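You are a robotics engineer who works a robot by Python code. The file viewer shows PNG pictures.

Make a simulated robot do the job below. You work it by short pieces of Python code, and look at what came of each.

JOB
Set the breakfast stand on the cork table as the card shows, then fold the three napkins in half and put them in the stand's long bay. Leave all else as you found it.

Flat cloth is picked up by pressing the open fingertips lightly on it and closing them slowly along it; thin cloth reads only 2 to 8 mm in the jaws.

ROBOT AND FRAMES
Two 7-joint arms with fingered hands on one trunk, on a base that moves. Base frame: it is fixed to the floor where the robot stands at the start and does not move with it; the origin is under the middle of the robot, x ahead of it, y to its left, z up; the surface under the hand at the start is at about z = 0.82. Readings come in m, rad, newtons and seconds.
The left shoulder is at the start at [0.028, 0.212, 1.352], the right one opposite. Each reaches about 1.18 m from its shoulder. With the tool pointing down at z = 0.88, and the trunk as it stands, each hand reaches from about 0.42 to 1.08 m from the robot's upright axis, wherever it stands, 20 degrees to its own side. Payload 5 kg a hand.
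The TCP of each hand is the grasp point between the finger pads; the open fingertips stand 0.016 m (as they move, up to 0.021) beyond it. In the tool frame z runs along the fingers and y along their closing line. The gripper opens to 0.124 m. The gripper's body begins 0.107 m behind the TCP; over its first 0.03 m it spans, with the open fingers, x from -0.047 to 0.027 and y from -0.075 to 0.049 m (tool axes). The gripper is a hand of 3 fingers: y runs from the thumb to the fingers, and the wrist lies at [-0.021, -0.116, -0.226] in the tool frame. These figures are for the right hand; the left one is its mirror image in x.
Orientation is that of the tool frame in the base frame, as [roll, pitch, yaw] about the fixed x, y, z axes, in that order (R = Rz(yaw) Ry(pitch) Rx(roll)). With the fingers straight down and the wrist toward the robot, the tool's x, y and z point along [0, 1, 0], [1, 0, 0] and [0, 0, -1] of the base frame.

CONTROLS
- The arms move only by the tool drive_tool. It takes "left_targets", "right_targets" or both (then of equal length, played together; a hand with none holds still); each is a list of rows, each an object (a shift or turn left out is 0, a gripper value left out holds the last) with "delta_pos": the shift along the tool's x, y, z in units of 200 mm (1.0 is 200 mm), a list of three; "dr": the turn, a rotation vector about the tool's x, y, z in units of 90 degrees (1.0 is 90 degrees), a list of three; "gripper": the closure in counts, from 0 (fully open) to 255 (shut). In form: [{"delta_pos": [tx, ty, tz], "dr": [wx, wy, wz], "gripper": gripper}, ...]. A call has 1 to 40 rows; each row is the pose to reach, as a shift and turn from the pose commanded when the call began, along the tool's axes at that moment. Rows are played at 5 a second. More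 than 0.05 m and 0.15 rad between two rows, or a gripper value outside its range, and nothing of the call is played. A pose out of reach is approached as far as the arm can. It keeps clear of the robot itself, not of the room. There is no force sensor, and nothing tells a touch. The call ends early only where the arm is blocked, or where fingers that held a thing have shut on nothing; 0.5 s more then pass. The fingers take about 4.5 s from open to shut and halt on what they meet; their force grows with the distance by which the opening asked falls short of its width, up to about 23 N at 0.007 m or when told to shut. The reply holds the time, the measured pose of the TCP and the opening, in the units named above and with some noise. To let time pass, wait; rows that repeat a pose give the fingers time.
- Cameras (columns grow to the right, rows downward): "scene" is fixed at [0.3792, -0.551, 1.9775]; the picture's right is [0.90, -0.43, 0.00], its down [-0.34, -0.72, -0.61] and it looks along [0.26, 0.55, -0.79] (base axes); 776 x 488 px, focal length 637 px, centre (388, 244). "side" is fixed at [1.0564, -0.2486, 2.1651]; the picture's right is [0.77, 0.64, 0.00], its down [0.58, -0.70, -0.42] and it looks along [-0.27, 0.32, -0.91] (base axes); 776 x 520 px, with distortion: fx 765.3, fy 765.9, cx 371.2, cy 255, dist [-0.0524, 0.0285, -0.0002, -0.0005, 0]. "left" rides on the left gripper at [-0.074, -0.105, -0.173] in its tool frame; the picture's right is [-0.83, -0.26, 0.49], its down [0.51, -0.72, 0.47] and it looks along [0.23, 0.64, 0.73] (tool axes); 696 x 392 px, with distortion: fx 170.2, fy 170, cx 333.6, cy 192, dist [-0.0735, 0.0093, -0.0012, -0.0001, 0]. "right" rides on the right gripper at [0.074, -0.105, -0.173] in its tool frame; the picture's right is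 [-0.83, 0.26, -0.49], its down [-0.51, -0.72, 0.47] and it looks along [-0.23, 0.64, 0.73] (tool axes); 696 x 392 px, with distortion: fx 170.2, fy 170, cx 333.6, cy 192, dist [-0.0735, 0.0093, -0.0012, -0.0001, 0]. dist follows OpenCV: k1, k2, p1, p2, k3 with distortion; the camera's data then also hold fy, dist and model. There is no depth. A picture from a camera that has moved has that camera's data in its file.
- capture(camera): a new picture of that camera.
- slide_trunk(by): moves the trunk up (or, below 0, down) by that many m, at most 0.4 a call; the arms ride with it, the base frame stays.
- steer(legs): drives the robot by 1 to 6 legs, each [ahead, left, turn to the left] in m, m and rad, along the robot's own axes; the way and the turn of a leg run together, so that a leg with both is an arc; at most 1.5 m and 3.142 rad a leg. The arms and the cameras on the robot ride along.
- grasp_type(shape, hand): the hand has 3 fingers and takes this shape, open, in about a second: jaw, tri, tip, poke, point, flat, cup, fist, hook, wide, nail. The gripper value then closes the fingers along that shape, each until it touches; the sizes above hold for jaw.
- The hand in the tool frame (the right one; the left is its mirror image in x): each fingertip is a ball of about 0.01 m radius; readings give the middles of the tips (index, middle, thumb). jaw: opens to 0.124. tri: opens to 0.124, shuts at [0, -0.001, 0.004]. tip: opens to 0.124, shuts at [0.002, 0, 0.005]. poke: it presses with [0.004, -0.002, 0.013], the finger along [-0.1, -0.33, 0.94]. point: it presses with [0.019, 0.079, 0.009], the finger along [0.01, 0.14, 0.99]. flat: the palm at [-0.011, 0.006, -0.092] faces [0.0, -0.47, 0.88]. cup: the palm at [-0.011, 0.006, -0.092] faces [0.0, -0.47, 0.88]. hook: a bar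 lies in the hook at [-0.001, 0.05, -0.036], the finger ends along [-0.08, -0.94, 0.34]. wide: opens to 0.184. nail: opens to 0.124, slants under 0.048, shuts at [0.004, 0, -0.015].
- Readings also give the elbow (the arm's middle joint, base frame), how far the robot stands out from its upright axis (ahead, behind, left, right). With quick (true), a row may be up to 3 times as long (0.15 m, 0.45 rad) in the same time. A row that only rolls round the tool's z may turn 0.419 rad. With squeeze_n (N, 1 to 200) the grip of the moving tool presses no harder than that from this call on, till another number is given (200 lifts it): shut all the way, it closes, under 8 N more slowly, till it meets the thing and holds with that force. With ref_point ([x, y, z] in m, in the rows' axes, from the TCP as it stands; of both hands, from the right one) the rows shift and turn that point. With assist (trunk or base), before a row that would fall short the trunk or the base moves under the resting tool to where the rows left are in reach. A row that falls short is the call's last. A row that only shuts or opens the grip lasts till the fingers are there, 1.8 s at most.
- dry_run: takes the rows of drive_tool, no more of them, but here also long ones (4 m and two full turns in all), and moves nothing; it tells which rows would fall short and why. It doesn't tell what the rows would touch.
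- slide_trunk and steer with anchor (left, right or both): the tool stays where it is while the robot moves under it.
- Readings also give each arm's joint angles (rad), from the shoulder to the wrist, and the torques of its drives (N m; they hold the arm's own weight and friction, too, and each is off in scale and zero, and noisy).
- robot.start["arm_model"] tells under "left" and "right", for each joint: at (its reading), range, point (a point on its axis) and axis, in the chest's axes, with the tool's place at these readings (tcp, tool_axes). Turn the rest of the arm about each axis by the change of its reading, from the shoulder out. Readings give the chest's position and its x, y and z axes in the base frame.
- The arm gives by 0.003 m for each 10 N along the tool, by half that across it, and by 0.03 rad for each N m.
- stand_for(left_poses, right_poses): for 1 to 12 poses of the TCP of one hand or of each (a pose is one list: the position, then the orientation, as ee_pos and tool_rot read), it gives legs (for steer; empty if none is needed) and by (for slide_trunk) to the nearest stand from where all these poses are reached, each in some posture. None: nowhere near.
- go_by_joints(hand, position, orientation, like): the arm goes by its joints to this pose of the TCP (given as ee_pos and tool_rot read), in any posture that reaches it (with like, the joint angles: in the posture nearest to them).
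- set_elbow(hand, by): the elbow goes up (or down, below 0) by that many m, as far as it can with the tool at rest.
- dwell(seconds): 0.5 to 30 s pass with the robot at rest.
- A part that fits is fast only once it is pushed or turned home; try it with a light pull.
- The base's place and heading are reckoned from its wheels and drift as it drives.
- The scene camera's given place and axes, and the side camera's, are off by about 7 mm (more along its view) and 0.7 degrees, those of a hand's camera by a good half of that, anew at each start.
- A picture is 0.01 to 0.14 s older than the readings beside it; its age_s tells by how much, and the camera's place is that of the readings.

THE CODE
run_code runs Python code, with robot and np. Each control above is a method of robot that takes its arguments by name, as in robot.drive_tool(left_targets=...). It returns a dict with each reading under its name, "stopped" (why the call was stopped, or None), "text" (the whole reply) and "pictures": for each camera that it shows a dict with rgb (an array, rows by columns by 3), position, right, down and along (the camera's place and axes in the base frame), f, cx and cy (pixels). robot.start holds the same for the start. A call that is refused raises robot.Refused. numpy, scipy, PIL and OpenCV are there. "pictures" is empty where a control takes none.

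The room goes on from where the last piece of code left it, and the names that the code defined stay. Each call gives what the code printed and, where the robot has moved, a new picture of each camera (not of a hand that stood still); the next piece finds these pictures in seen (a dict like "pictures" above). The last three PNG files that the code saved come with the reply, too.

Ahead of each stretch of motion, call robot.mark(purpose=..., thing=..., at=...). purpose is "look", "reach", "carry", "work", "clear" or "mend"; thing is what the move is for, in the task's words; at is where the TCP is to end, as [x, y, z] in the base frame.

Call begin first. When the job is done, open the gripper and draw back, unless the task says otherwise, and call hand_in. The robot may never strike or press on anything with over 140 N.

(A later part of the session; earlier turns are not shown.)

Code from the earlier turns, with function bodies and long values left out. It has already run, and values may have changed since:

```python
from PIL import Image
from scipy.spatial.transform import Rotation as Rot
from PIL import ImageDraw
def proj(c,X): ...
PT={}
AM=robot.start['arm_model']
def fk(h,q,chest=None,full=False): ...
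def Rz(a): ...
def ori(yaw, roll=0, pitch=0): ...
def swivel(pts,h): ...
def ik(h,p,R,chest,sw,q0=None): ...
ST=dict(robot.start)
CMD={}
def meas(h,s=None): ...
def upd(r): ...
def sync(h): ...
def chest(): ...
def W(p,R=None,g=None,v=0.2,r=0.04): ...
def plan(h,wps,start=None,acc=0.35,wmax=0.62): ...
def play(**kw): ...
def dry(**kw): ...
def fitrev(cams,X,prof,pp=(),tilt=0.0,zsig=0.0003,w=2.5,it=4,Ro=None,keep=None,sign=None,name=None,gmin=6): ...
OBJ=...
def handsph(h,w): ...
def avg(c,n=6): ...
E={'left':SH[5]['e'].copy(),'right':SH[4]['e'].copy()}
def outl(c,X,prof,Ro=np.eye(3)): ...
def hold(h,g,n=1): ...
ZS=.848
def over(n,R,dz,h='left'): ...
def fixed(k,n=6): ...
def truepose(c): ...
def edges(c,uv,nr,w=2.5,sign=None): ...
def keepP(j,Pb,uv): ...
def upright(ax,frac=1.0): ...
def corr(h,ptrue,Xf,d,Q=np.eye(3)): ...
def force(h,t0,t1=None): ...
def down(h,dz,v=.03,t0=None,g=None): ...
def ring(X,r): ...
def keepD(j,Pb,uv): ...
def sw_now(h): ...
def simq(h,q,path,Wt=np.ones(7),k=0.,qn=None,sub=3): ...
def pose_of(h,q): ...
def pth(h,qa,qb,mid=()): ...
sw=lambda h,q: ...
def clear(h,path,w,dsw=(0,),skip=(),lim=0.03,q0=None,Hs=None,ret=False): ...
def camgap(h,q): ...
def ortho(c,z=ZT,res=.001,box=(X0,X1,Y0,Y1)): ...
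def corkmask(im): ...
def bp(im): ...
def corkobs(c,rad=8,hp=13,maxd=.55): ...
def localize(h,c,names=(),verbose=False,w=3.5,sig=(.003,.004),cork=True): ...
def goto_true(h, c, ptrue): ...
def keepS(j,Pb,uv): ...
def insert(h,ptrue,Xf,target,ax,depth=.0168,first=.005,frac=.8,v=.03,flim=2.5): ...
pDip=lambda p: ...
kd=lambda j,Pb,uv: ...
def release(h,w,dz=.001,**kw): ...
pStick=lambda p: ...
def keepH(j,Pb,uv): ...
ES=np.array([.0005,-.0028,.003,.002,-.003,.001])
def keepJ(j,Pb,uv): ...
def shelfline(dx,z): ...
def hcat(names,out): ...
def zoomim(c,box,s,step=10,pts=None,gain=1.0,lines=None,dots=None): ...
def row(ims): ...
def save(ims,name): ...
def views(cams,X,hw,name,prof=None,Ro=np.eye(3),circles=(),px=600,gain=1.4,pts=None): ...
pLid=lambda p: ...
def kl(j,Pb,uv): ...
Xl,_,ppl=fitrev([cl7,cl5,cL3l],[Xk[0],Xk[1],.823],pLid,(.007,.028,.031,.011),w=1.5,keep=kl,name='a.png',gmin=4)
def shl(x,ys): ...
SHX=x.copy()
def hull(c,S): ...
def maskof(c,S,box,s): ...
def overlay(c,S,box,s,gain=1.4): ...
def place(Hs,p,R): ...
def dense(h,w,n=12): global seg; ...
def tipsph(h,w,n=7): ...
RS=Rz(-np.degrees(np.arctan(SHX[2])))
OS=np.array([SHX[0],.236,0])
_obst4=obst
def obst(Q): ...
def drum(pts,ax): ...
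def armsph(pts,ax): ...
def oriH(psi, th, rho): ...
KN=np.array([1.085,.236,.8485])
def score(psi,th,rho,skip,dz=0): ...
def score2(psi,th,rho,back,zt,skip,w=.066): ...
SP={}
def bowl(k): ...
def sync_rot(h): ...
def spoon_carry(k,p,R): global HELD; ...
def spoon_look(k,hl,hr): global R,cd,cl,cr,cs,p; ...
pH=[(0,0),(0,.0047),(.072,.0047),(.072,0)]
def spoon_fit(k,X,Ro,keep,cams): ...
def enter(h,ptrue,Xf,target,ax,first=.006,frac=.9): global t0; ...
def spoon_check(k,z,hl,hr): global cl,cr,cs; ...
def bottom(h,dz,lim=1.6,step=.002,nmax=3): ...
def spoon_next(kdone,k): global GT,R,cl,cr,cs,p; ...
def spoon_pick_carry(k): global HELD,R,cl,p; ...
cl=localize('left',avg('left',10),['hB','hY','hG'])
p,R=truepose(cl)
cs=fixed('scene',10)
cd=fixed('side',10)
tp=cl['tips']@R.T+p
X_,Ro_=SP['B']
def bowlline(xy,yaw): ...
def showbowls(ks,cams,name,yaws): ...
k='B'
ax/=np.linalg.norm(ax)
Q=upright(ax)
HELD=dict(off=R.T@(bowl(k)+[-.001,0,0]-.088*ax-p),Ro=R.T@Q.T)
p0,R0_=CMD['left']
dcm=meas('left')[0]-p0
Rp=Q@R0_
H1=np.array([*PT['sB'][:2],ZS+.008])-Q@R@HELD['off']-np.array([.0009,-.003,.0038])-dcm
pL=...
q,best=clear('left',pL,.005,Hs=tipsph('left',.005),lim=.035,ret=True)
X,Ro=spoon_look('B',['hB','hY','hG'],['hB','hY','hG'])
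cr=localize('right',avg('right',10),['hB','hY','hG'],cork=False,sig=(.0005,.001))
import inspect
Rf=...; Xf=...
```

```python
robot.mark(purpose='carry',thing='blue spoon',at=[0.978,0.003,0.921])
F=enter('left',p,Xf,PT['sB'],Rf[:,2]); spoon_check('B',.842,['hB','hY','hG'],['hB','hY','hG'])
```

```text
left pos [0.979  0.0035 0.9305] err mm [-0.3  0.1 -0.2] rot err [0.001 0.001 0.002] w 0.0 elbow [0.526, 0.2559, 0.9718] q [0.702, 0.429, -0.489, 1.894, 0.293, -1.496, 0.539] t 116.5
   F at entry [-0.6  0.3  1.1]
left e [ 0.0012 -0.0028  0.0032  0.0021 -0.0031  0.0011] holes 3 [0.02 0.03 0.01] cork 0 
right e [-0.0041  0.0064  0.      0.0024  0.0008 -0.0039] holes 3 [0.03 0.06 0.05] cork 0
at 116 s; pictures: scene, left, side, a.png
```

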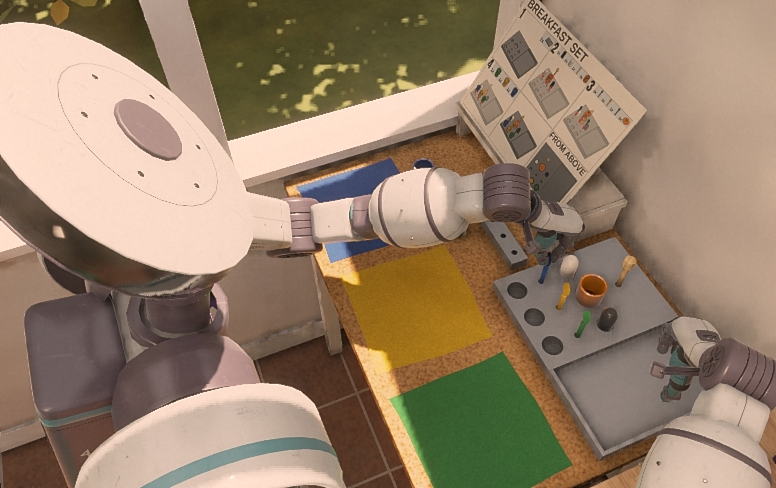

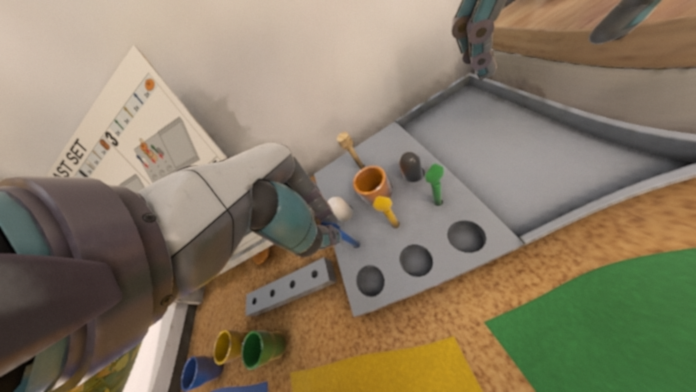

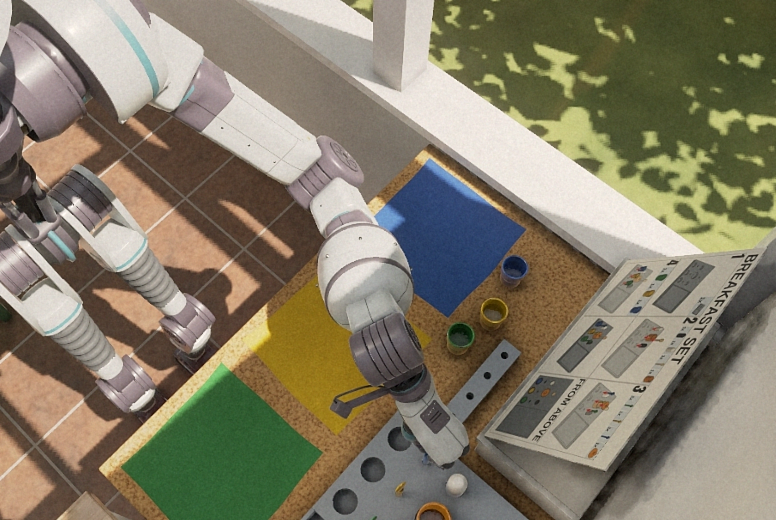

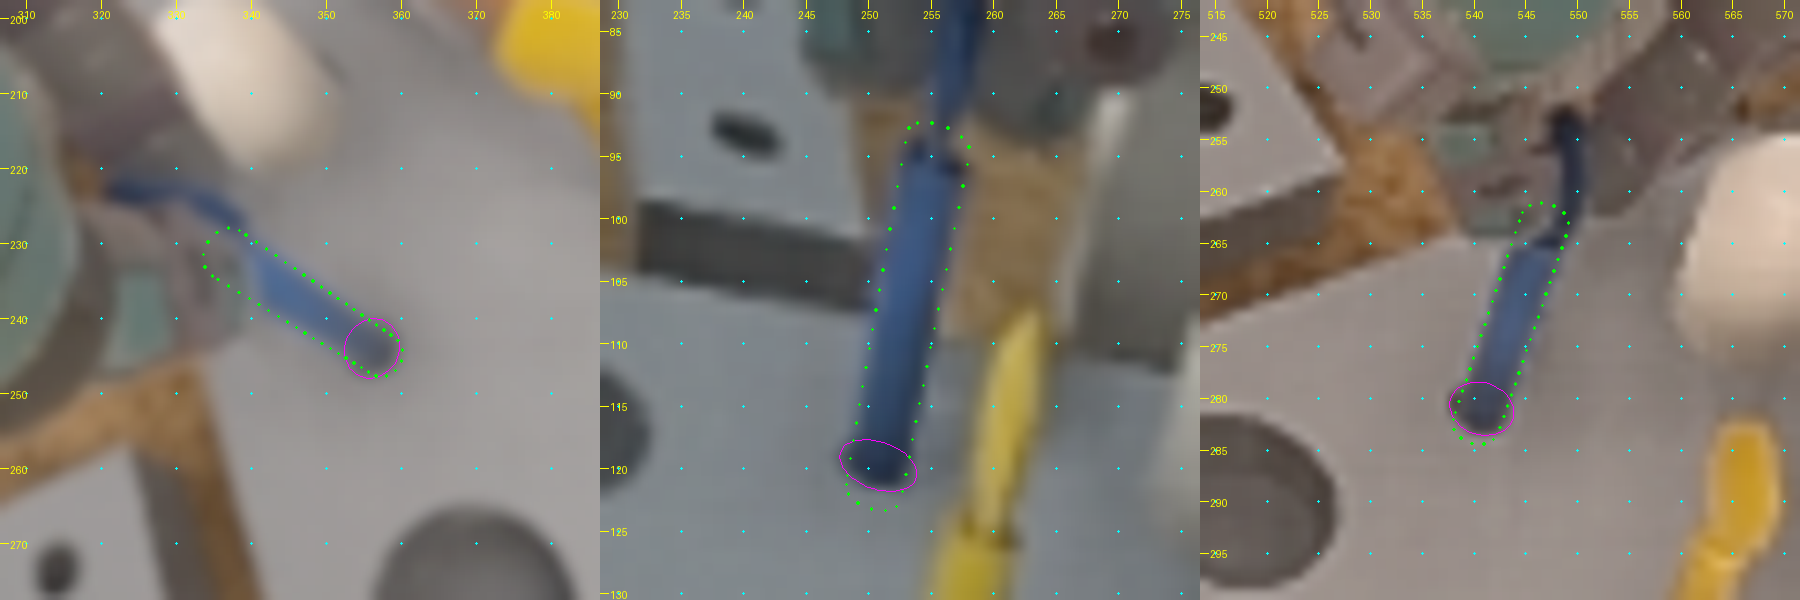

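```python
F=bottom('left',.013); print(F)
robot.mark(purpose='clear',thing='blue spoon',at=[0.979,0.0035,0.918])
release('left',.028); OBJ['spB']=[*PT['sB'][:2],.011,.937]
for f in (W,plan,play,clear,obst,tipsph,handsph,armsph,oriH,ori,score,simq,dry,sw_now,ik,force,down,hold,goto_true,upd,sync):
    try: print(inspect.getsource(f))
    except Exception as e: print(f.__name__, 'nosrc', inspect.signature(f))
print(OBJ)
```

```text
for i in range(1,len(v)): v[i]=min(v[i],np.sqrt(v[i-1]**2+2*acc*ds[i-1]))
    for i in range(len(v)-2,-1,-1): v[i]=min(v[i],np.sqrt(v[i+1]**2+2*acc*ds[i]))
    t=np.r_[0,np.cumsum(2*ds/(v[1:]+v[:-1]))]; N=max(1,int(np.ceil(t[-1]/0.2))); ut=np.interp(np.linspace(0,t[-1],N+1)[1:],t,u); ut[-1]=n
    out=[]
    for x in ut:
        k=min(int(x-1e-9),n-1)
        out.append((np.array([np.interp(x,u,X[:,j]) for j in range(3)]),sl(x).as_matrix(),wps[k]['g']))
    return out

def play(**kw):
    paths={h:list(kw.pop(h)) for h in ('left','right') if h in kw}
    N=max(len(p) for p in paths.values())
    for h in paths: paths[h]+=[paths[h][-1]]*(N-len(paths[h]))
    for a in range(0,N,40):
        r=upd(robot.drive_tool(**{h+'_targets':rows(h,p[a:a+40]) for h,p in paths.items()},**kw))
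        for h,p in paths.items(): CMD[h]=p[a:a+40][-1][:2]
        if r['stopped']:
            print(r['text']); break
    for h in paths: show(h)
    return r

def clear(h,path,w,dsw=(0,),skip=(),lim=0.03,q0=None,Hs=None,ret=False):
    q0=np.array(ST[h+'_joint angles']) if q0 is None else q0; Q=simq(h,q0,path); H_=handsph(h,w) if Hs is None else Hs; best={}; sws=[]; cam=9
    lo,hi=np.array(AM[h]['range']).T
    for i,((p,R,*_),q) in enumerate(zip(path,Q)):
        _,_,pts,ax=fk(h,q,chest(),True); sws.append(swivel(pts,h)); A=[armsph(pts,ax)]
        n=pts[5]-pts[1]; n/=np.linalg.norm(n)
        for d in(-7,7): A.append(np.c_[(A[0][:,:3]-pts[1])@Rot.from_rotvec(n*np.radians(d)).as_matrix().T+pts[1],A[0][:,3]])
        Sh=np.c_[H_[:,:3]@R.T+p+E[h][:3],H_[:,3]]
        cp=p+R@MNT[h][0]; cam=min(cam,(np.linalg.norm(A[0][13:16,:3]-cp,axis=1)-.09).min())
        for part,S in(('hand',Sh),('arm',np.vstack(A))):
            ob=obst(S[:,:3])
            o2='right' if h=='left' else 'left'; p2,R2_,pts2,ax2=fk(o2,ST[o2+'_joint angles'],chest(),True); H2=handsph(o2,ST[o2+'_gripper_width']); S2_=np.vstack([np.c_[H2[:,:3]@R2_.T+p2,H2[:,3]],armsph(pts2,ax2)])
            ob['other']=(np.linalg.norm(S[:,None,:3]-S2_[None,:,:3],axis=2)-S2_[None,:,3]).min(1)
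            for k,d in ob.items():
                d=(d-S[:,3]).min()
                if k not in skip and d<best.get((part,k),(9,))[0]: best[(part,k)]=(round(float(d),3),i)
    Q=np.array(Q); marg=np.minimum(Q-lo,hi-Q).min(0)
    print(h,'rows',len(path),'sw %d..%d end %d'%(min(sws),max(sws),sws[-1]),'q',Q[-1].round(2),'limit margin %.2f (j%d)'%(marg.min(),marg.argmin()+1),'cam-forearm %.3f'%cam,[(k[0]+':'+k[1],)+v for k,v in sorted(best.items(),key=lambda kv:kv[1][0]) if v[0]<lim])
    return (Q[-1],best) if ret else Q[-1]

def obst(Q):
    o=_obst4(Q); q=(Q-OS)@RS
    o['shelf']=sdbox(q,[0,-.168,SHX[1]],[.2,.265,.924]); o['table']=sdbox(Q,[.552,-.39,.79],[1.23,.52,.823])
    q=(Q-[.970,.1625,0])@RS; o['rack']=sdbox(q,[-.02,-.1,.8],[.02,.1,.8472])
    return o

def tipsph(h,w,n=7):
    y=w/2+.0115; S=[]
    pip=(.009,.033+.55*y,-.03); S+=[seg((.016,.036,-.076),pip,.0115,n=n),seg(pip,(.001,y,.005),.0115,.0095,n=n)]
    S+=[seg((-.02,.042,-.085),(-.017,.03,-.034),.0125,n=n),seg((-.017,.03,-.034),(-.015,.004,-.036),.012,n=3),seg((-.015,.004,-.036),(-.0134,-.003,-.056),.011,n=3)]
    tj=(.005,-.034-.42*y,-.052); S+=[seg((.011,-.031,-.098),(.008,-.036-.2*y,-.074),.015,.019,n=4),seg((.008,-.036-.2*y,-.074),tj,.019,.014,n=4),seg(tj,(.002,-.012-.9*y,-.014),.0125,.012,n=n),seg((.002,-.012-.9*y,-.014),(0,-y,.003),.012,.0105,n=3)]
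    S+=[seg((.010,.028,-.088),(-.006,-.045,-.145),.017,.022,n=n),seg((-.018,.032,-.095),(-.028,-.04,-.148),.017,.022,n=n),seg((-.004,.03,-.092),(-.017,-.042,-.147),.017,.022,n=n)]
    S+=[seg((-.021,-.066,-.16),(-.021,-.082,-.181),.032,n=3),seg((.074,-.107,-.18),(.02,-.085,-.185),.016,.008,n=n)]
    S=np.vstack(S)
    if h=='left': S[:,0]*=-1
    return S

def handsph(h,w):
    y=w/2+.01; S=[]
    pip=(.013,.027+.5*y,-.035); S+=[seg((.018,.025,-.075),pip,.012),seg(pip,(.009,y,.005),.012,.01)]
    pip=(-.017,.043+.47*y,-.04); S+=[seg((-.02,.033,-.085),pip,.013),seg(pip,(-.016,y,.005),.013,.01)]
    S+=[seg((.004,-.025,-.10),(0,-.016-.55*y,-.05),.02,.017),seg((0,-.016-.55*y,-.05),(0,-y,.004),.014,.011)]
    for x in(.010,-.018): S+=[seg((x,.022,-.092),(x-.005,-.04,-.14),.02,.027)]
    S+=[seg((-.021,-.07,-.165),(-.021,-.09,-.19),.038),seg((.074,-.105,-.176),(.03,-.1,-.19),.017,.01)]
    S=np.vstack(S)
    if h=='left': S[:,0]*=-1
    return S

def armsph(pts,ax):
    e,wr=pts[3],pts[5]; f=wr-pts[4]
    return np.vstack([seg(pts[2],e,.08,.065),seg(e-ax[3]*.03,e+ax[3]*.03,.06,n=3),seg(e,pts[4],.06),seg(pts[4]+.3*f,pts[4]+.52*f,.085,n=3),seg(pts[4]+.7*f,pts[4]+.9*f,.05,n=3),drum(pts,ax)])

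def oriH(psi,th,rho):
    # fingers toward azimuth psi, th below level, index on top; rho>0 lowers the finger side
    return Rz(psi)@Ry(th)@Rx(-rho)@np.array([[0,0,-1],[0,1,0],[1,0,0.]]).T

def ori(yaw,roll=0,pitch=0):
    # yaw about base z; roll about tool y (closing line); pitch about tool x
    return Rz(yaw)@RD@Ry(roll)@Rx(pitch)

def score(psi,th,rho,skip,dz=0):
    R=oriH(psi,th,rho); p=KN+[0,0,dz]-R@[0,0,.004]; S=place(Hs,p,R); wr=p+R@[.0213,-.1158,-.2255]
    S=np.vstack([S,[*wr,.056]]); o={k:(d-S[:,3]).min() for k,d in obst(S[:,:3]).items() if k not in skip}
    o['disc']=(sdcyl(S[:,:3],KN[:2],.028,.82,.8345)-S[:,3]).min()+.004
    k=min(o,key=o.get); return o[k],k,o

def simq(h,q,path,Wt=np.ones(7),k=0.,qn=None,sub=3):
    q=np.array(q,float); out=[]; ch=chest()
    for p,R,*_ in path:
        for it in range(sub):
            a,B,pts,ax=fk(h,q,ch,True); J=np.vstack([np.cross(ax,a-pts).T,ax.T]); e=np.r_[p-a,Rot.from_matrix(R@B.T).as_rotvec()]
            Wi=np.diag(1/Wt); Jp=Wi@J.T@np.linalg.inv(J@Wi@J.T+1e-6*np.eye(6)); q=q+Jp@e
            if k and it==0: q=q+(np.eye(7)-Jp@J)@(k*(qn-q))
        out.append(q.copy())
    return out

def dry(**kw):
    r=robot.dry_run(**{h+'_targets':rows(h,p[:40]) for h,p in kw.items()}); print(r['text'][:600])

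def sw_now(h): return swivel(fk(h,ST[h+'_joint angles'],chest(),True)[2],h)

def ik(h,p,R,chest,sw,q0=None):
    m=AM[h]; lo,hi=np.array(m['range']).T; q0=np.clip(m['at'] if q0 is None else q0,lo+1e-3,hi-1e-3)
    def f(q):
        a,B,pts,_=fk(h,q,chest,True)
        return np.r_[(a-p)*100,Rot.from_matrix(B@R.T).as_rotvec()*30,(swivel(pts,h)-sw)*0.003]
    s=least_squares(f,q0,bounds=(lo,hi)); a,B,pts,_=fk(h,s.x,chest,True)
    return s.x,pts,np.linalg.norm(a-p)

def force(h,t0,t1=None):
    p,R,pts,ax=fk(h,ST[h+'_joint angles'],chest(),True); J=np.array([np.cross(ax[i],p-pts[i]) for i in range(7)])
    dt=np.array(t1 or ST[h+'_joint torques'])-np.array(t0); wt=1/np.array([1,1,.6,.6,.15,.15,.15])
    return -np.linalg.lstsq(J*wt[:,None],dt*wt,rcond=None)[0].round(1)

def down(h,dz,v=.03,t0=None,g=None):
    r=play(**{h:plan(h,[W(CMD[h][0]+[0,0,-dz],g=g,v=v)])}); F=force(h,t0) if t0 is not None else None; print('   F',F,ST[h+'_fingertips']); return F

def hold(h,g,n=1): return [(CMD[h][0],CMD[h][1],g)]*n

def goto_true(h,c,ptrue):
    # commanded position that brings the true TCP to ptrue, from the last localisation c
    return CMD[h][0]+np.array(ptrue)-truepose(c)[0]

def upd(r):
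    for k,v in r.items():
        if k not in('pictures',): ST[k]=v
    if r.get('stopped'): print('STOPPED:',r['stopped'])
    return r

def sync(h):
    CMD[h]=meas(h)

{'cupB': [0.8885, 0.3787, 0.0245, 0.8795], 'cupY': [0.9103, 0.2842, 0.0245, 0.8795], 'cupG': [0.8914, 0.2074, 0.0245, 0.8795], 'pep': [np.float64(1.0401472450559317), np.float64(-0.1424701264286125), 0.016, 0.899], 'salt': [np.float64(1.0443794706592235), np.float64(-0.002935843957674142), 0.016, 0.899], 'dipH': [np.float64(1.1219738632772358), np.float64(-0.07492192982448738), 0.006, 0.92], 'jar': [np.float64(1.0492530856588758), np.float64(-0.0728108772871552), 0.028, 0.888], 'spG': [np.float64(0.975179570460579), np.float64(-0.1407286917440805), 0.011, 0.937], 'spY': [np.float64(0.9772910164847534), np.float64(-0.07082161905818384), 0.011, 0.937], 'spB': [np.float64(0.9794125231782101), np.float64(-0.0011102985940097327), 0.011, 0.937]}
at 119 s; pictures: scene, left, side
```

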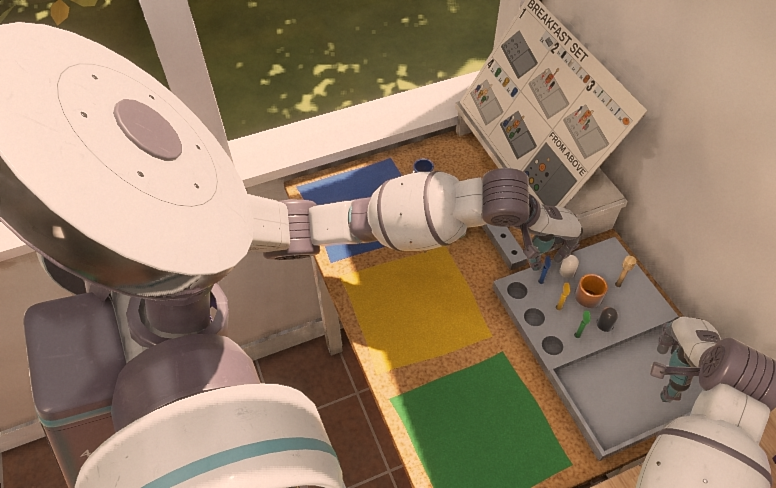

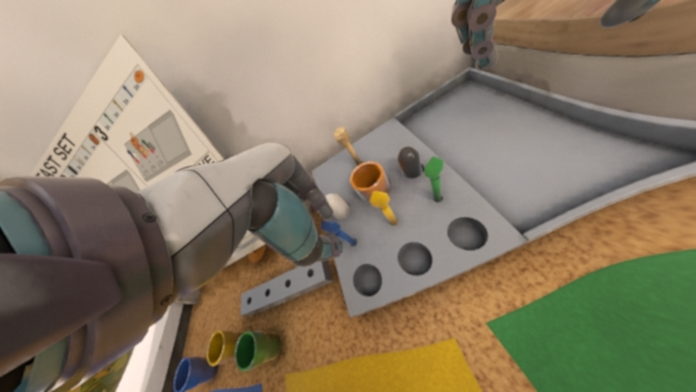

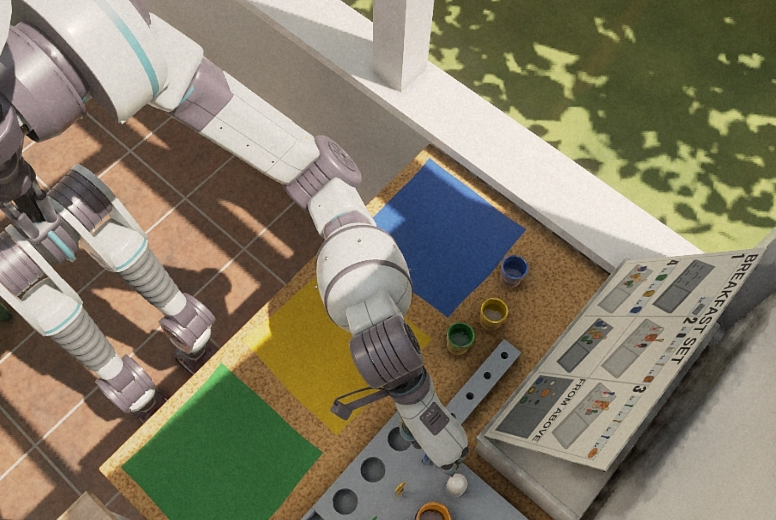

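```python
print(F,CMD['left'][0],ST['left_gripper_width'])
spoon_check('B',.831,['hB','hY','hG'],['hB','hY','hG'])
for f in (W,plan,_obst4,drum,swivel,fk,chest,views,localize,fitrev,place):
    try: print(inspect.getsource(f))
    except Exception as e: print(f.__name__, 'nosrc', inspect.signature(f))
print(AM['left']['range'], SHX, OS, RS, E, ES)
```

```text
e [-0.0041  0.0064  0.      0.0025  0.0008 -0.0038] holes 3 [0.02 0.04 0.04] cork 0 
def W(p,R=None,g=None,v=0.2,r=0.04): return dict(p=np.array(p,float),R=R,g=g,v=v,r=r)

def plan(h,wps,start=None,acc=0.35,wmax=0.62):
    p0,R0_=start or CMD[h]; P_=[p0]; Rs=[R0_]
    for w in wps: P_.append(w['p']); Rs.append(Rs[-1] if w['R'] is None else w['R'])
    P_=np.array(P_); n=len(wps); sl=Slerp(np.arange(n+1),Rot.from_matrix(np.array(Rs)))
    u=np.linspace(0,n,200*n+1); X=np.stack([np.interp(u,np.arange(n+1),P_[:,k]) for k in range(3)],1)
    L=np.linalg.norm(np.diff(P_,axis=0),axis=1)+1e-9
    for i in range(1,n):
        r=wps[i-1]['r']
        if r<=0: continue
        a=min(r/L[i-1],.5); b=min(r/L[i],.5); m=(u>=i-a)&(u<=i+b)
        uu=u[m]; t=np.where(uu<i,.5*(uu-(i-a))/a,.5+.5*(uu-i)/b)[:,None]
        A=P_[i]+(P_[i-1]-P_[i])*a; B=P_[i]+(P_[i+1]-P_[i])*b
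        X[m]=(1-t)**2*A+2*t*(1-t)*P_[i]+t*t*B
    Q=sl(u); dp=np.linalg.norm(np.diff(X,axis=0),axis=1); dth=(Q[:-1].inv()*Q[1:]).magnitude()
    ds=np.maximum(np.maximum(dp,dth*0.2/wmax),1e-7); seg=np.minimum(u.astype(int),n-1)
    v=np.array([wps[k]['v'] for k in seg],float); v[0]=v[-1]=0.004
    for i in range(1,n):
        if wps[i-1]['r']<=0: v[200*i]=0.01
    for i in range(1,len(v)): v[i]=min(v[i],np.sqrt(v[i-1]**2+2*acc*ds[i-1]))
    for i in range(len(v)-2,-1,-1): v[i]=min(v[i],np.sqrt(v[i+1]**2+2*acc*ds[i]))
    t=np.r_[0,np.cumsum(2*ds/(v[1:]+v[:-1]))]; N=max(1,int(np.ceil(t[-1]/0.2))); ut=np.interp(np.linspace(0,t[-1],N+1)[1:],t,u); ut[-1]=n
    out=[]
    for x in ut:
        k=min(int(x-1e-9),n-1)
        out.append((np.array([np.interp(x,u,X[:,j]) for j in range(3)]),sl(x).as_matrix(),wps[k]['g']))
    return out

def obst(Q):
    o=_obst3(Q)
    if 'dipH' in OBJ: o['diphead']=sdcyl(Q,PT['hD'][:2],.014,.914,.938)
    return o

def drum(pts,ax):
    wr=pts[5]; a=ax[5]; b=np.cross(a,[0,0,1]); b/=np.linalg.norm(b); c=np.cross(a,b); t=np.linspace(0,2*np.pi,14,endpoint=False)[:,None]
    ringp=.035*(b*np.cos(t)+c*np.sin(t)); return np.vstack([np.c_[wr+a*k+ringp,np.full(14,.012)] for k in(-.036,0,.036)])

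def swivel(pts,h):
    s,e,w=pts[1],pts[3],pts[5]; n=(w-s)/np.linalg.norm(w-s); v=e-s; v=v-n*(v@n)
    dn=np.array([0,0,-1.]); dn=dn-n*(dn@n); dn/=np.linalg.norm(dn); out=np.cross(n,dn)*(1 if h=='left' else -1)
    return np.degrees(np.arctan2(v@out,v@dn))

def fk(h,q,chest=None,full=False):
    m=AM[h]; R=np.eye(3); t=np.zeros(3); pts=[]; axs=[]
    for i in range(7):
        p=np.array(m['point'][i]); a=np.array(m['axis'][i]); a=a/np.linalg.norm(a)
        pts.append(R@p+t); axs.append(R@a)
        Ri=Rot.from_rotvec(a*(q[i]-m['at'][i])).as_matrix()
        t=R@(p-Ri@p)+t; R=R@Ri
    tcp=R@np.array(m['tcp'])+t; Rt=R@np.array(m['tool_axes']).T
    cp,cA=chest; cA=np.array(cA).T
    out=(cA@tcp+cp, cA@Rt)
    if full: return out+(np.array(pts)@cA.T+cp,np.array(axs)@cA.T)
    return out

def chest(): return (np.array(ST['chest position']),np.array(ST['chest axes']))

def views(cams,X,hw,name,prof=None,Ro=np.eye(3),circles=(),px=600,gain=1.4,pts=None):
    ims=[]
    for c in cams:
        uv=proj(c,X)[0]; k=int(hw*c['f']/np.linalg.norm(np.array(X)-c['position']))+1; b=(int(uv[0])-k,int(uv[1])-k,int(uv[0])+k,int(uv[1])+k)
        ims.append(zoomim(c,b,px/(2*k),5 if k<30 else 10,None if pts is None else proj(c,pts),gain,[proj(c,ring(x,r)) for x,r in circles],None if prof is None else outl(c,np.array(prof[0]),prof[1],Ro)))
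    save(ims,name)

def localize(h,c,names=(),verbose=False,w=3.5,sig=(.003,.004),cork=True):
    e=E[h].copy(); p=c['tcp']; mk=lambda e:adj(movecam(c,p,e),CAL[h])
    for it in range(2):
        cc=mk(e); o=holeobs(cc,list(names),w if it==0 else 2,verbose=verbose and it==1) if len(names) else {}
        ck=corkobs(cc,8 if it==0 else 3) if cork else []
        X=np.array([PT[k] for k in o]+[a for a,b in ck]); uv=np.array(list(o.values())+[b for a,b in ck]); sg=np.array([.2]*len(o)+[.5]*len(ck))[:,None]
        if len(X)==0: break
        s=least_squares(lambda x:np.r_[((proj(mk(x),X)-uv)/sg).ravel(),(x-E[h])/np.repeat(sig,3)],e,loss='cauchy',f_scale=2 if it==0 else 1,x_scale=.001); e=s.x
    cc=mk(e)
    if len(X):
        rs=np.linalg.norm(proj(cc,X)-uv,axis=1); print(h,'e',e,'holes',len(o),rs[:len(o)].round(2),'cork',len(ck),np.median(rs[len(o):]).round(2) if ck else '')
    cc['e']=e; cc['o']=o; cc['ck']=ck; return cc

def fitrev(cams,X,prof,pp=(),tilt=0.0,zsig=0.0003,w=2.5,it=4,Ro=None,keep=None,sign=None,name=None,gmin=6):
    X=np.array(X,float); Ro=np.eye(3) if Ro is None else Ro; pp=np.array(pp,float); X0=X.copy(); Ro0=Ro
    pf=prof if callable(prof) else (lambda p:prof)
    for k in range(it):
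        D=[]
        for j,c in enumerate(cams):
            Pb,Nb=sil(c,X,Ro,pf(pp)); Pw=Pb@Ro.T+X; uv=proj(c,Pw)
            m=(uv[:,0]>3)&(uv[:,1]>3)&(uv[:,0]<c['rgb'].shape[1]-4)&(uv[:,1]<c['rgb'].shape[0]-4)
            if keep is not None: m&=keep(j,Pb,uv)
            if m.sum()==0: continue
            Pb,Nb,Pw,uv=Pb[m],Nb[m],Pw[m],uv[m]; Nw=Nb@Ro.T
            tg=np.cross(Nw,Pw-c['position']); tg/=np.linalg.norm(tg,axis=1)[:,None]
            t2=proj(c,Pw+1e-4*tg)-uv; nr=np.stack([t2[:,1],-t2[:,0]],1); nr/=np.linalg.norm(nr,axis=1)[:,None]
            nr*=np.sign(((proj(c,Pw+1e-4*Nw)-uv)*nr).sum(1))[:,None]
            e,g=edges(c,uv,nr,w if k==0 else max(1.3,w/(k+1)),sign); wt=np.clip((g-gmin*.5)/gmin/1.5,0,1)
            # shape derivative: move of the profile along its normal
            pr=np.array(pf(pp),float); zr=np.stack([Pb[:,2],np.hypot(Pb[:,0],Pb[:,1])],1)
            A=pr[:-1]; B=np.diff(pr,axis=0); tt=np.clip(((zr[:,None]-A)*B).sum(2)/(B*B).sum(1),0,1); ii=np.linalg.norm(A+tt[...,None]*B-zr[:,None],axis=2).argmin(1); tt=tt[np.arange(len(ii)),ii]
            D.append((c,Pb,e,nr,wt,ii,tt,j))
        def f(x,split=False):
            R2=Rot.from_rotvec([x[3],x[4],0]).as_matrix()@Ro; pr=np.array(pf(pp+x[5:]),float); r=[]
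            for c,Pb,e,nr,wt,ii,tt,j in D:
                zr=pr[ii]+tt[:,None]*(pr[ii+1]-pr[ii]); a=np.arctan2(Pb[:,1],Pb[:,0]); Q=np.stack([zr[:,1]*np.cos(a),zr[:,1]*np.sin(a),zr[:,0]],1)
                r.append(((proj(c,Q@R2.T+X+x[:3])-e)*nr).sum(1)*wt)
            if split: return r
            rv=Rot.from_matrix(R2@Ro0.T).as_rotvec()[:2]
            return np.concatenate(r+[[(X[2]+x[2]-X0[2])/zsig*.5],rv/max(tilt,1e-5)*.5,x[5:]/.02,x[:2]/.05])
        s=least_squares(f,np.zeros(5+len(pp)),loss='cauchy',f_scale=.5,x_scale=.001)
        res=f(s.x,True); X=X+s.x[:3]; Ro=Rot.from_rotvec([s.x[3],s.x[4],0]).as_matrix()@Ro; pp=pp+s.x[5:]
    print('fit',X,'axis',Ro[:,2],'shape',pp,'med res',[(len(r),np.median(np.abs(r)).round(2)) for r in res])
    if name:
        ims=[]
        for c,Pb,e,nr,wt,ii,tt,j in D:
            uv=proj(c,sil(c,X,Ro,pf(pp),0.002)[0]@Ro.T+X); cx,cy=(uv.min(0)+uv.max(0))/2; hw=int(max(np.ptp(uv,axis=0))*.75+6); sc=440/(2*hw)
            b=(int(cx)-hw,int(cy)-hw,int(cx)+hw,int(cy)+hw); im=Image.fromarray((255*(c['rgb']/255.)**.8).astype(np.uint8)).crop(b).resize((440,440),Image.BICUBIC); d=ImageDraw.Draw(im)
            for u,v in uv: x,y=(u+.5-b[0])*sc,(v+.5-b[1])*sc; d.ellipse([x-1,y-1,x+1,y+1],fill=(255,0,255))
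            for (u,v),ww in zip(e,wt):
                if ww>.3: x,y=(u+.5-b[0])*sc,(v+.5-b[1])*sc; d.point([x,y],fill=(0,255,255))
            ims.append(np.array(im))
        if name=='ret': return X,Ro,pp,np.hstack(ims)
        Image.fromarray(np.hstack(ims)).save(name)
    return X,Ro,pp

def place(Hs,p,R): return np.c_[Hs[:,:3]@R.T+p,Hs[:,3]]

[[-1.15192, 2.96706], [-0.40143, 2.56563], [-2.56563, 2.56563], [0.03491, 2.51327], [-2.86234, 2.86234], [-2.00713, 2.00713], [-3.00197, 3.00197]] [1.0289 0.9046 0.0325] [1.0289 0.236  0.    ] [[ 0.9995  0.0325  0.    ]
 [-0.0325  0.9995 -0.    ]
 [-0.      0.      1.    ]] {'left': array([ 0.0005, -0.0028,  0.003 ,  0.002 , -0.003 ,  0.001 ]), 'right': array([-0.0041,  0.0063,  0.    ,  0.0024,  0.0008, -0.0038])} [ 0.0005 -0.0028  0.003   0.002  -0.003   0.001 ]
at 119 s; pictures: a.png
```

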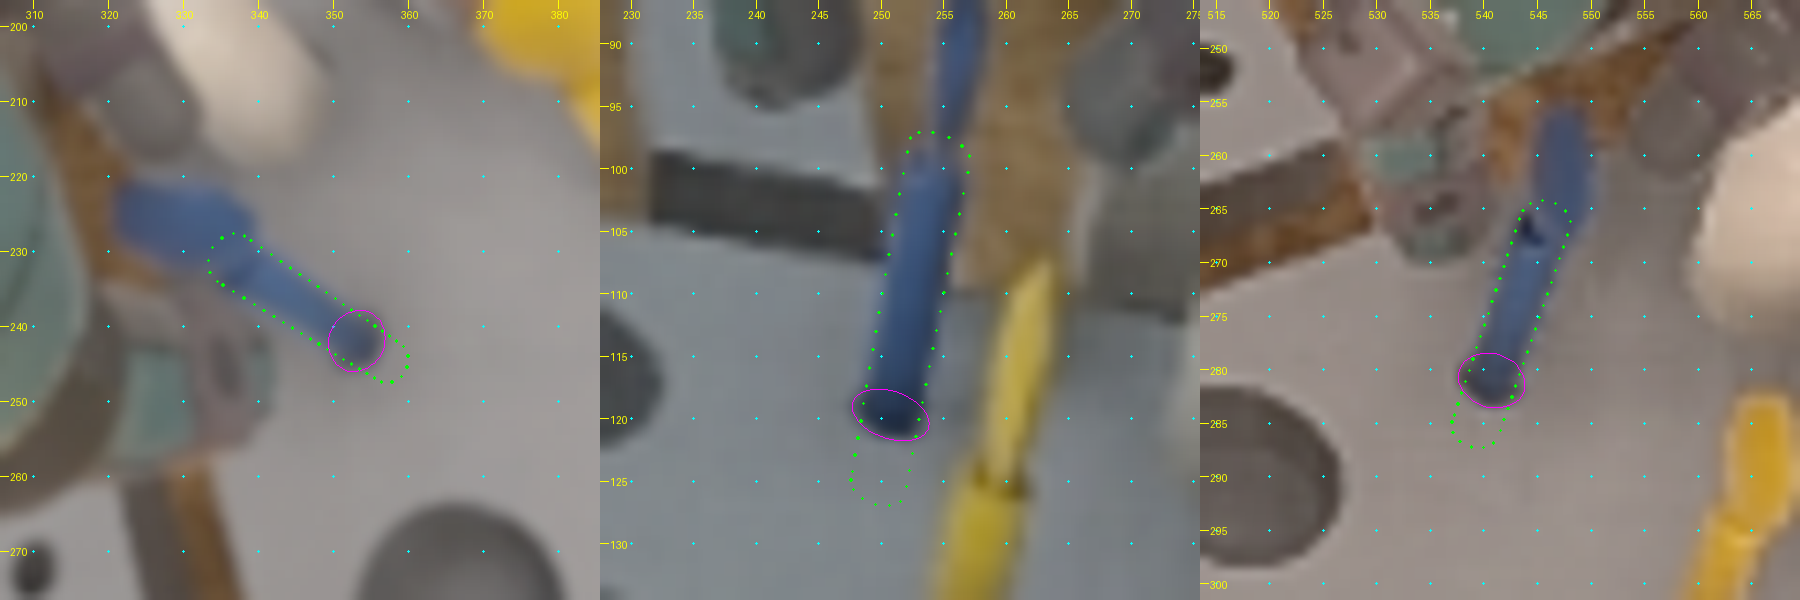

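```python
print(Rot.from_matrix(CMD['left'][1]).as_euler('xyz',degrees=True), CMD['left'][1], ST['left_joint angles'])
print(pLid(ppl))
Hs=tipsph('left',.028)
Rg=oriH(7,21,-5); pg=KN-Rg@[0,0,.004]
print(pg,Rg, score(7,21,-5,()) [:2])
for sw in (10,20,30,45,60,75,90):
    for q0 in (ST['left_joint angles'],):
        q,pts,err=ik('left',pg-E['left'][:3],Rg,chest(),sw,q0)
        _,_,pts,ax=fk('left',q,chest(),True); A=armsph(pts,ax); ob={k:round(float((d-A[:,3]).min()),3) for k,d in obst(A[:,:3]).items()}
        print(sw,round(swivel(pts,'left')),q.round(2),round(err,4),'elbow',pts[3].round(3),'wrist',pts[5].round(3),sorted(ob.items(),key=lambda kv:kv[1])[:4])
```

```text
[178.9126   0.1733  87.9983] [[ 0.0349  0.9992  0.0189]
 [ 0.9994 -0.0349 -0.0037]
 [-0.003   0.019  -0.9998]] [0.689, 0.428, -0.49, 1.881, 0.284, -1.475, 0.539]
[(0, 0), (0, 0.0225), (np.float64(0.006521686629689824), 0.0225), (np.float64(0.006521686629689824), np.float64(0.027723377872734472)), (np.float64(0.010521686629689823), np.float64(0.027723377872734472)), (np.float64(0.011521686629689824), 0.006), (np.float64(0.026143616158581497), 0.006), (np.float64(0.027143616158581494), np.float64(0.008347872190426885)), (np.float64(0.032143616158581495), np.float64(0.008347872190426885)), (np.float64(0.032143616158581495), 0)]
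[1.0813 0.2355 0.8499] [[-0.365  -0.0904  0.9266]
 [ 0.043   0.9926  0.1138]
 [-0.93    0.0814 -0.3584]] (np.float64(0.004864870073546506), 'rack')
10 10 [ 0.44  0.12 -0.09  1.46 -1.05 -0.92  2.54] 0.0 elbow [0.432 0.127 0.894] wrist [0.874 0.099 0.899] [('table', -0.028), ('stand', 0.021), ('rack', 0.029), ('cupG', 0.041)]
20 20 [ 0.46  0.23 -0.23  1.46 -0.97 -1.02  2.62] 0.0 elbow [0.438 0.174 0.904] wrist [0.874 0.099 0.899] [('table', -0.023), ('stand', 0.019), ('rack', 0.03), ('cupG', 0.04)]
30 30 [ 0.5   0.34 -0.37  1.46 -0.89 -1.12  2.7 ] 0.0 elbow [0.449 0.219 0.92 ] wrist [0.874 0.099 0.899] [('table', -0.015), ('stand', 0.017), ('rack', 0.031), ('cupG', 0.037)]
45 45 [ 0.58  0.49 -0.61  1.46 -0.75 -1.25  2.83] 0.0 elbow [0.473 0.278 0.955] wrist [0.874 0.099 0.899] [('table', -0.001), ('stand', 0.015), ('cupG', 0.033), ('rack', 0.034)]
60 60 [ 0.71  0.61 -0.88  1.46 -0.6  -1.36  2.98] 0.0 elbow [0.507 0.324 1.001] wrist [0.874 0.099 0.899] [('table', 0.016), ('stand', 0.016), ('cupG', 0.03), ('rack', 0.038)]
75 62 [ 0.74  0.63 -0.92  1.46 -0.57 -1.38  3.  ] 0.0 elbow [0.512 0.329 1.008] wrist [0.874 0.099 0.899] [('stand', 0.017), ('table', 0.018), ('cupG', 0.03), ('rack', 0.038)]
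90 62 [ 0.74  0.63 -0.92  1.46 -0.57 -1.38  3.  ] 0.0 elbow [0.512 0.329 1.008] wrist [0.874 0.099 0.899] [('stand', 0.017), ('table', 0.018), ('cupG', 0.03), ('rack', 0.038)]
at 119 s; pictures: none, as the robot has not moved
```

```python
print([k for k in ST]); print({k:ST[k] for k in ST if 'trunk' in k or 'chest' in k or 'base' in k})
print(ST['text'][:1500])
def ev(Rg,pg,ch,sw,q0):
    q,pts,err=ik('left',pg-E['left'][:3],Rg,ch,sw,q0)
    _,_,pts,ax=fk('left',q,ch,True); A=armsph(pts,ax); ob={k:round(float((d-A[:,3]).min()),3) for k,d in obst(A[:,:3]).items()}
    return q,pts,err,ob
for dx,dy,dz in ((0,0,0),(0,0,.1),(0,0,.2),(.05,0,0),(0,.1,0),(0,-.1,0),(0,-.1,.1)):
    ch=(chest()[0]+[dx,dy,dz],chest()[1])
    for sw in (30,45,60):
        q,pts,err,ob=ev(Rg,pg,ch,sw,[0.58,0.49,-0.61,1.46,-0.75,-1.25,2.83])
        print((dx,dy,dz),sw,round(swivel(pts,'left')),q.round(2),round(err,4),sorted(ob.items(),key=lambda kv:kv[1])[:3])
```

```text
['stopped', 'text', 'clock', 'left_ee_pos', 'left_tool_rot', 'left_gripper_width', 'left_shape', 'left_fingertips', 'left_joint angles', 'left_joint torques', 'left_elbow', 'right_ee_pos', 'right_tool_rot', 'right_gripper_width', 'right_shape', 'right_fingertips', 'right_joint angles', 'right_joint torques', 'right_elbow', 'trunk travel left (down, up)', 'robot x, y, heading', 'stands out', 'chest position', 'chest axes', 'pictures', 'arm_model', "left joints allow a turn about the tool's z of", "right joints allow a turn about the tool's z of", 'stopped in row 17 (left hand)']
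{'trunk travel left (down, up)': [-0.535, 0.029], 'chest position': [0.2796, -0.1401, 1.3563], 'chest axes': [[0.9728, 0.0021, -0.2316], [-0.0021, 1.0, 0.0], [0.2316, 0.0005, 0.9728]]}
clock: 119.0
left_ee_pos: [0.9789, 0.0037, 0.9188]
left_tool_rot: [3.124, 0.002, 1.538]
left_gripper_width: 0.0286
left_shape: tip
left_fingertips: [[-0.0009, 0.0243, 0.0043], [0.0128, -0.005, -0.0584], [0.0004, -0.0248, 0.0042]]
left_joint angles: [0.689, 0.428, -0.49, 1.881, 0.284, -1.475, 0.539]
left_joint torques: [34.95, 8.13, 9.68, 12.22, -0.77, 0.9, 0.59]
left_elbow: [0.521, 0.256, 0.968]
right_ee_pos: [1.0223, -0.3105, 0.9599]
right_tool_rot: [-3.14, -0.003, 2.44]
right_gripper_width: 0.0694
right_shape: jaw
right_fingertips: [[0.0082, 0.0437, 0.0053], [-0.0152, 0.0438, 0.0044], [0.001, -0.0448, 0.0036]]
right_joint angles: [1.018, 0.684, -0.74, 1.616, 1.155, -1.196, -0.276]
right_joint torques: [51.89, 9.9, 22.94, 8.97, 0.63, 1.32, 0.18]
right_elbow: [0.5909, -0.6348, 1.0972]
left joints allow a turn about the tool's z of: [3.84, -1.745]
trunk travel left (down, up): [-0.535, 0.029]
robot x, y, heading: [0.2706, -0.1418, 0.006]
stands out: [0.82, 0.26, 0.48, 0.59]
chest position: [0.2796, -0.1401, 1.3563]
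chest axes: [[0.9728, 0.0021, -0.2316], [-0.0021, 1.0, 0.0], [0.2316, 0.0005, 0.9728]]
(0, 0, 0) 30 30 [ 0.5   0.34 -0.37  1.46 -0.89 -1.12  2.7 ] 0.0 [('table', -0.015), ('stand', 0.017), ('rack', 0.031)]
(0, 0, 0) 45 45 [ 0.58  0.49 -0.61  1.46 -0.75 -1.25  2.83] 0.0 [('table', -0.001), ('stand', 0.015), ('cupG', 0.033)]
(0, 0, 0) 60 60 [ 0.71  0.61 -0.88  1.46 -0.6  -1.36  2.98] 0.0 [('table', 0.016), ('stand', 0.016), ('cupG', 0.03)]
(0, 0, 0.1) 30 30 [ 0.51  0.29 -0.41  1.21 -1.03 -1.02  2.93] 0.0 [('stand', 0.015), ('table', 0.018), ('rack', 0.037)]
(0, 0, 0.1) 45 41 [ 0.57  0.38 -0.58  1.21 -0.91 -1.11  3.  ] 0.0 [('stand', 0.017), ('table', 0.019), ('cupG', 0.037)]
(0, 0, 0.1) 60 41 [ 0.57  0.38 -0.58  1.21 -0.91 -1.11  3.  ] 0.0 [('stand', 0.017), ('table', 0.019), ('cupG', 0.037)]
(0, 0, 0.2) 30 -4 [ 0.52 -0.01  0.1   0.94 -1.57 -0.67  3.  ] 0.0105 [('stand', 0.034), ('table', 0.042), ('cupG', 0.042)]
(0, 0, 0.2) 45 -4 [ 0.52 -0.01  0.1   0.94 -1.57 -0.67  3.  ] 0.0105 [('stand', 0.034), ('table', 0.042), ('cupG', 0.042)]
(0, 0, 0.2) 60 -4 [ 0.52 -0.01  0.1   0.94 -1.57 -0.67  3.  ] 0.0105 [('stand', 0.034), ('table', 0.042), ('cupG', 0.042)]
(0.05, 0, 0) 30 30 [ 0.39  0.36 -0.34  1.59 -0.89 -1.14  2.68] 0.0 [('table', -0.02), ('stand', 0.017), ('rack', 0.031)]
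(0.05, 0, 0) 45 45 [ 0.48  0.52 -0.57  1.59 -0.77 -1.29  2.82] 0.0 [('table', -0.004), ('stand', 0.015), ('cupG', 0.032)]
(0.05, 0, 0) 60 60 [ 0.62  0.66 -0.84  1.59 -0.62 -1.41  2.97] 0.0 [('table', 0.013), ('stand', 0.016), ('cupG', 0.028)]
(0, 0.1, 0) 30 30 [ 0.56  0.29 -0.55  1.45 -0.91 -1.28  2.75] 0.0 [('table', -0.014), ('stand', 0.016), ('rack', 0.032)]
(0, 0.1, 0) 45 45 [ 0.67  0.42 -0.79  1.45 -0.75 -1.41  2.88] 0.0 [('table', -0.0), ('stand', 0.016), ('cupG', 0.027)]
(0, 0.1, 0) 60 58 [ 0.8   0.51 -1.03  1.45 -0.59 -1.51  3.  ] 0.0 [('table', 0.014), ('stand', 0.017), ('cupG', 0.02)]
(0, -0.1, 0) 30 30 [ 0.46  0.38 -0.2   1.42 -0.85 -0.94  2.65] 0.0 [('table', -0.013), ('stand', 0.019), ('rack', 0.03)]
(0, -0.1, 0) 45 45 [ 0.52  0.53 -0.43  1.42 -0.74 -1.07  2.79] 0.0 [('table', 0.0), ('stand', 0.016), ('rack', 0.033)]
(0, -0.1, 0) 60 60 [ 0.63  0.67 -0.69  1.42 -0.61 -1.18  2.95] 0.0 [('stand', 0.015), ('table', 0.016), ('cupG', 0.035)]
(0, -0.1, 0.1) 30 30 [ 0.49  0.33 -0.24  1.16 -1.05 -0.84  2.91] 0.0 [('stand', 0.015), ('table', 0.02), ('rack', 0.036)]
(0, -0.1, 0.1) 45 43 [ 0.54  0.44 -0.45  1.16 -0.92 -0.95  3.  ] 0.0 [('stand', 0.017), ('table', 0.019), ('rack', 0.038)]
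(0, -0.1, 0.1) 60 43 [ 0.54  0.44 -0.45  1.16 -0.92 -0.95  3.  ] 0.0 [('stand', 0.017), ('table', 0.019), ('rack', 0.038)]
at 119 s; pictures: none, as the robot has not moved
```

```python
Hs=tipsph('left',.026)
res=[]
for psi in (-8,-4,0,4,7,10,13):
  for th in (18,21,24,27,30):
    for rho in (-10,-5,0,5,10,15):
        s,k,o=score(psi,th,rho,())
        if s>0.0005: res.append((s,k,psi,th,rho))
res.sort(reverse=True)
for s,k,psi,th,rho in res[:22]:
    Rg=oriH(psi,th,rho); pg=KN-Rg@[0,0,.004]; out=[]
    for sw in (45,55):
        q,pts,err,ob=ev(Rg,pg,chest(),sw,[0.58,0.49,-0.61,1.46,-0.75,-1.25,2.83]); out.append((sw,round(q[6],2),ob['table'],ob['stand']))
    print(round(s,4),k,psi,th,rho,out)
c=fixed('side'); _,_,pts,ax=fk('left',ST['left_joint angles'],chest(),True); A=armsph(pts,ax)
im=Image.fromarray(c['rgb'].astype(np.uint8)).resize((1552,1040)); d=ImageDraw.Draw(im)
for x in A:
    uv=proj(c,x[:3]+E['left'][:3])[0]*2; r=x[3]*c['f']/((x[:3]-c['position'])@c['along'])*2; d.ellipse([uv[0]-r,uv[1]-r,uv[0]+r,uv[1]+r],outline=(255,0,255))
im.crop((400,200,1100,1000)).save('a.png')
```

```text
0.0049 rack 7 21 -5 [(45, np.float64(2.83), -0.001, 0.015), (55, np.float64(2.93), 0.01, 0.015)]
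0.0036 rack 10 21 -5 [(45, np.float64(2.85), -0.0, 0.009), (55, np.float64(2.95), 0.01, 0.007)]
0.0032 rack 13 21 -5 [(45, np.float64(2.87), 0.001, 0.005), (55, np.float64(2.96), 0.011, 0.003)]
0.003 rack 4 21 0 [(45, np.float64(2.85), 0.006, 0.029), (55, np.float64(2.95), 0.017, 0.028)]
0.002 rack 10 21 -10 [(45, np.float64(2.81), -0.007, 0.003), (55, np.float64(2.9), 0.003, 0.004)]
0.0019 shelf 7 21 -10 [(45, np.float64(2.8), -0.008, 0.014), (55, np.float64(2.89), 0.003, 0.016)]
0.0015 shelf 10 24 -5 [(45, np.float64(2.79), 0.009, 0.021), (55, np.float64(2.89), 0.019, 0.018)]
0.0012 rack 7 21 0 [(45, np.float64(2.87), 0.006, 0.022), (55, np.float64(2.97), 0.017, 0.02)]
0.0011 shelf 7 24 -5 [(45, np.float64(2.77), 0.008, 0.025), (55, np.float64(2.87), 0.019, 0.024)]
0.0011 cupG 4 21 -5 [(45, np.float64(2.81), -0.001, 0.025), (55, np.float64(2.91), 0.009, 0.026)]
at 119 s; pictures: a.png
```

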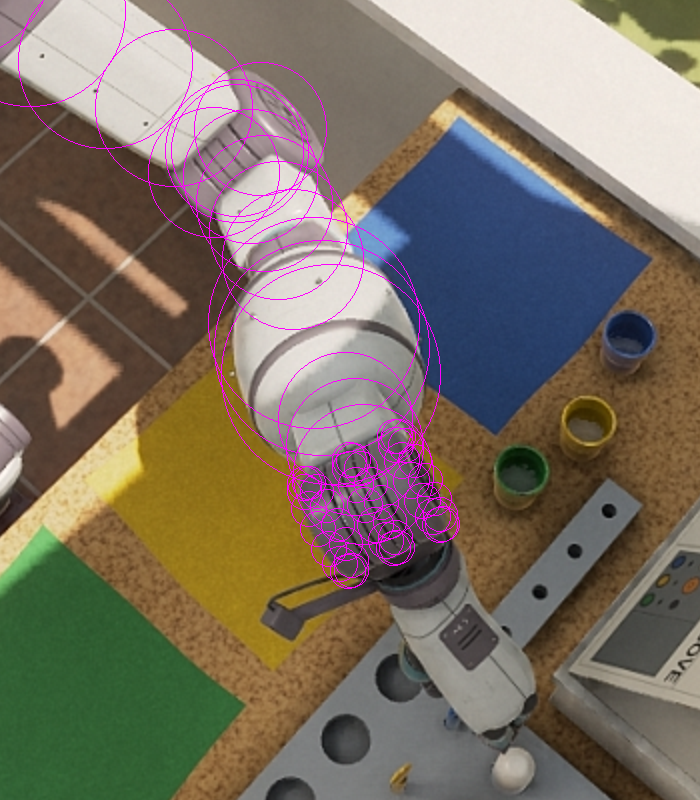

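```python
Rg=oriH(7,22,-4); pg=KN-Rg@[0,0,.004]-E['left'][:3]; print(score(7,22,-4,())[:2])
Hs=tipsph('left',.028)
p0,R0=CMD['left']
pre=pg-Rg[:,2]*.12+[0,0,.02]
path=plan('left',[W(p0+[0,0,.055],v=.12,r=.025),W(pre+[-.01,-.01,.035],Rg,v=.25,r=.02),W(pre,v=.08)])
q1=clear('left',path,.028,Hs=Hs,lim=.04)
path2=plan('left',[W(pg-Rg[:,2]*.06+[0,0,.002],v=.05,r=.01),W(pg,v=.03)],start=path[-1][:2])
q2=clear('left',path2,.028,Hs=Hs,q0=q1,lim=.03)
dry(left=path)
```

```text
(np.float64(0.004207396087628178), 'shelf')
left rows 20 sw -13..34 end -12 q [ 0.25 -0.17  0.16  1.87 -1.01 -0.79  2.11] limit margin 0.22 (j2) cam-forearm 0.113 [('arm:table', -0.0, 19), ('hand:spB', 0.004, 0), ('hand:salt', 0.025, 0), ('hand:cupY', 0.026, 19), ('hand:cupG', 0.028, 19)]
left rows 18 sw -12..-11 end -11 q [ 0.46 -0.12  0.2   1.47 -1.18 -0.7   2.35] limit margin 0.24 (j2) cam-forearm 0.152 [('arm:table', -0.026, 17), ('hand:cupG', -0.01, 11), ('hand:cupY', 0.003, 6), ('hand:shelf', 0.004, 16), ('hand:rack', 0.006, 17), ('hand:table', 0.013, 17), ('arm:stand', 0.029, 17)]
every row is in reach
left fingertips at the last pose, as now bent (base frame): [[0.973, 0.249, 0.912], [0.913, 0.214, 0.922], [0.976, 0.201, 0.909]]
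at 119 s; pictures: scene, side
```

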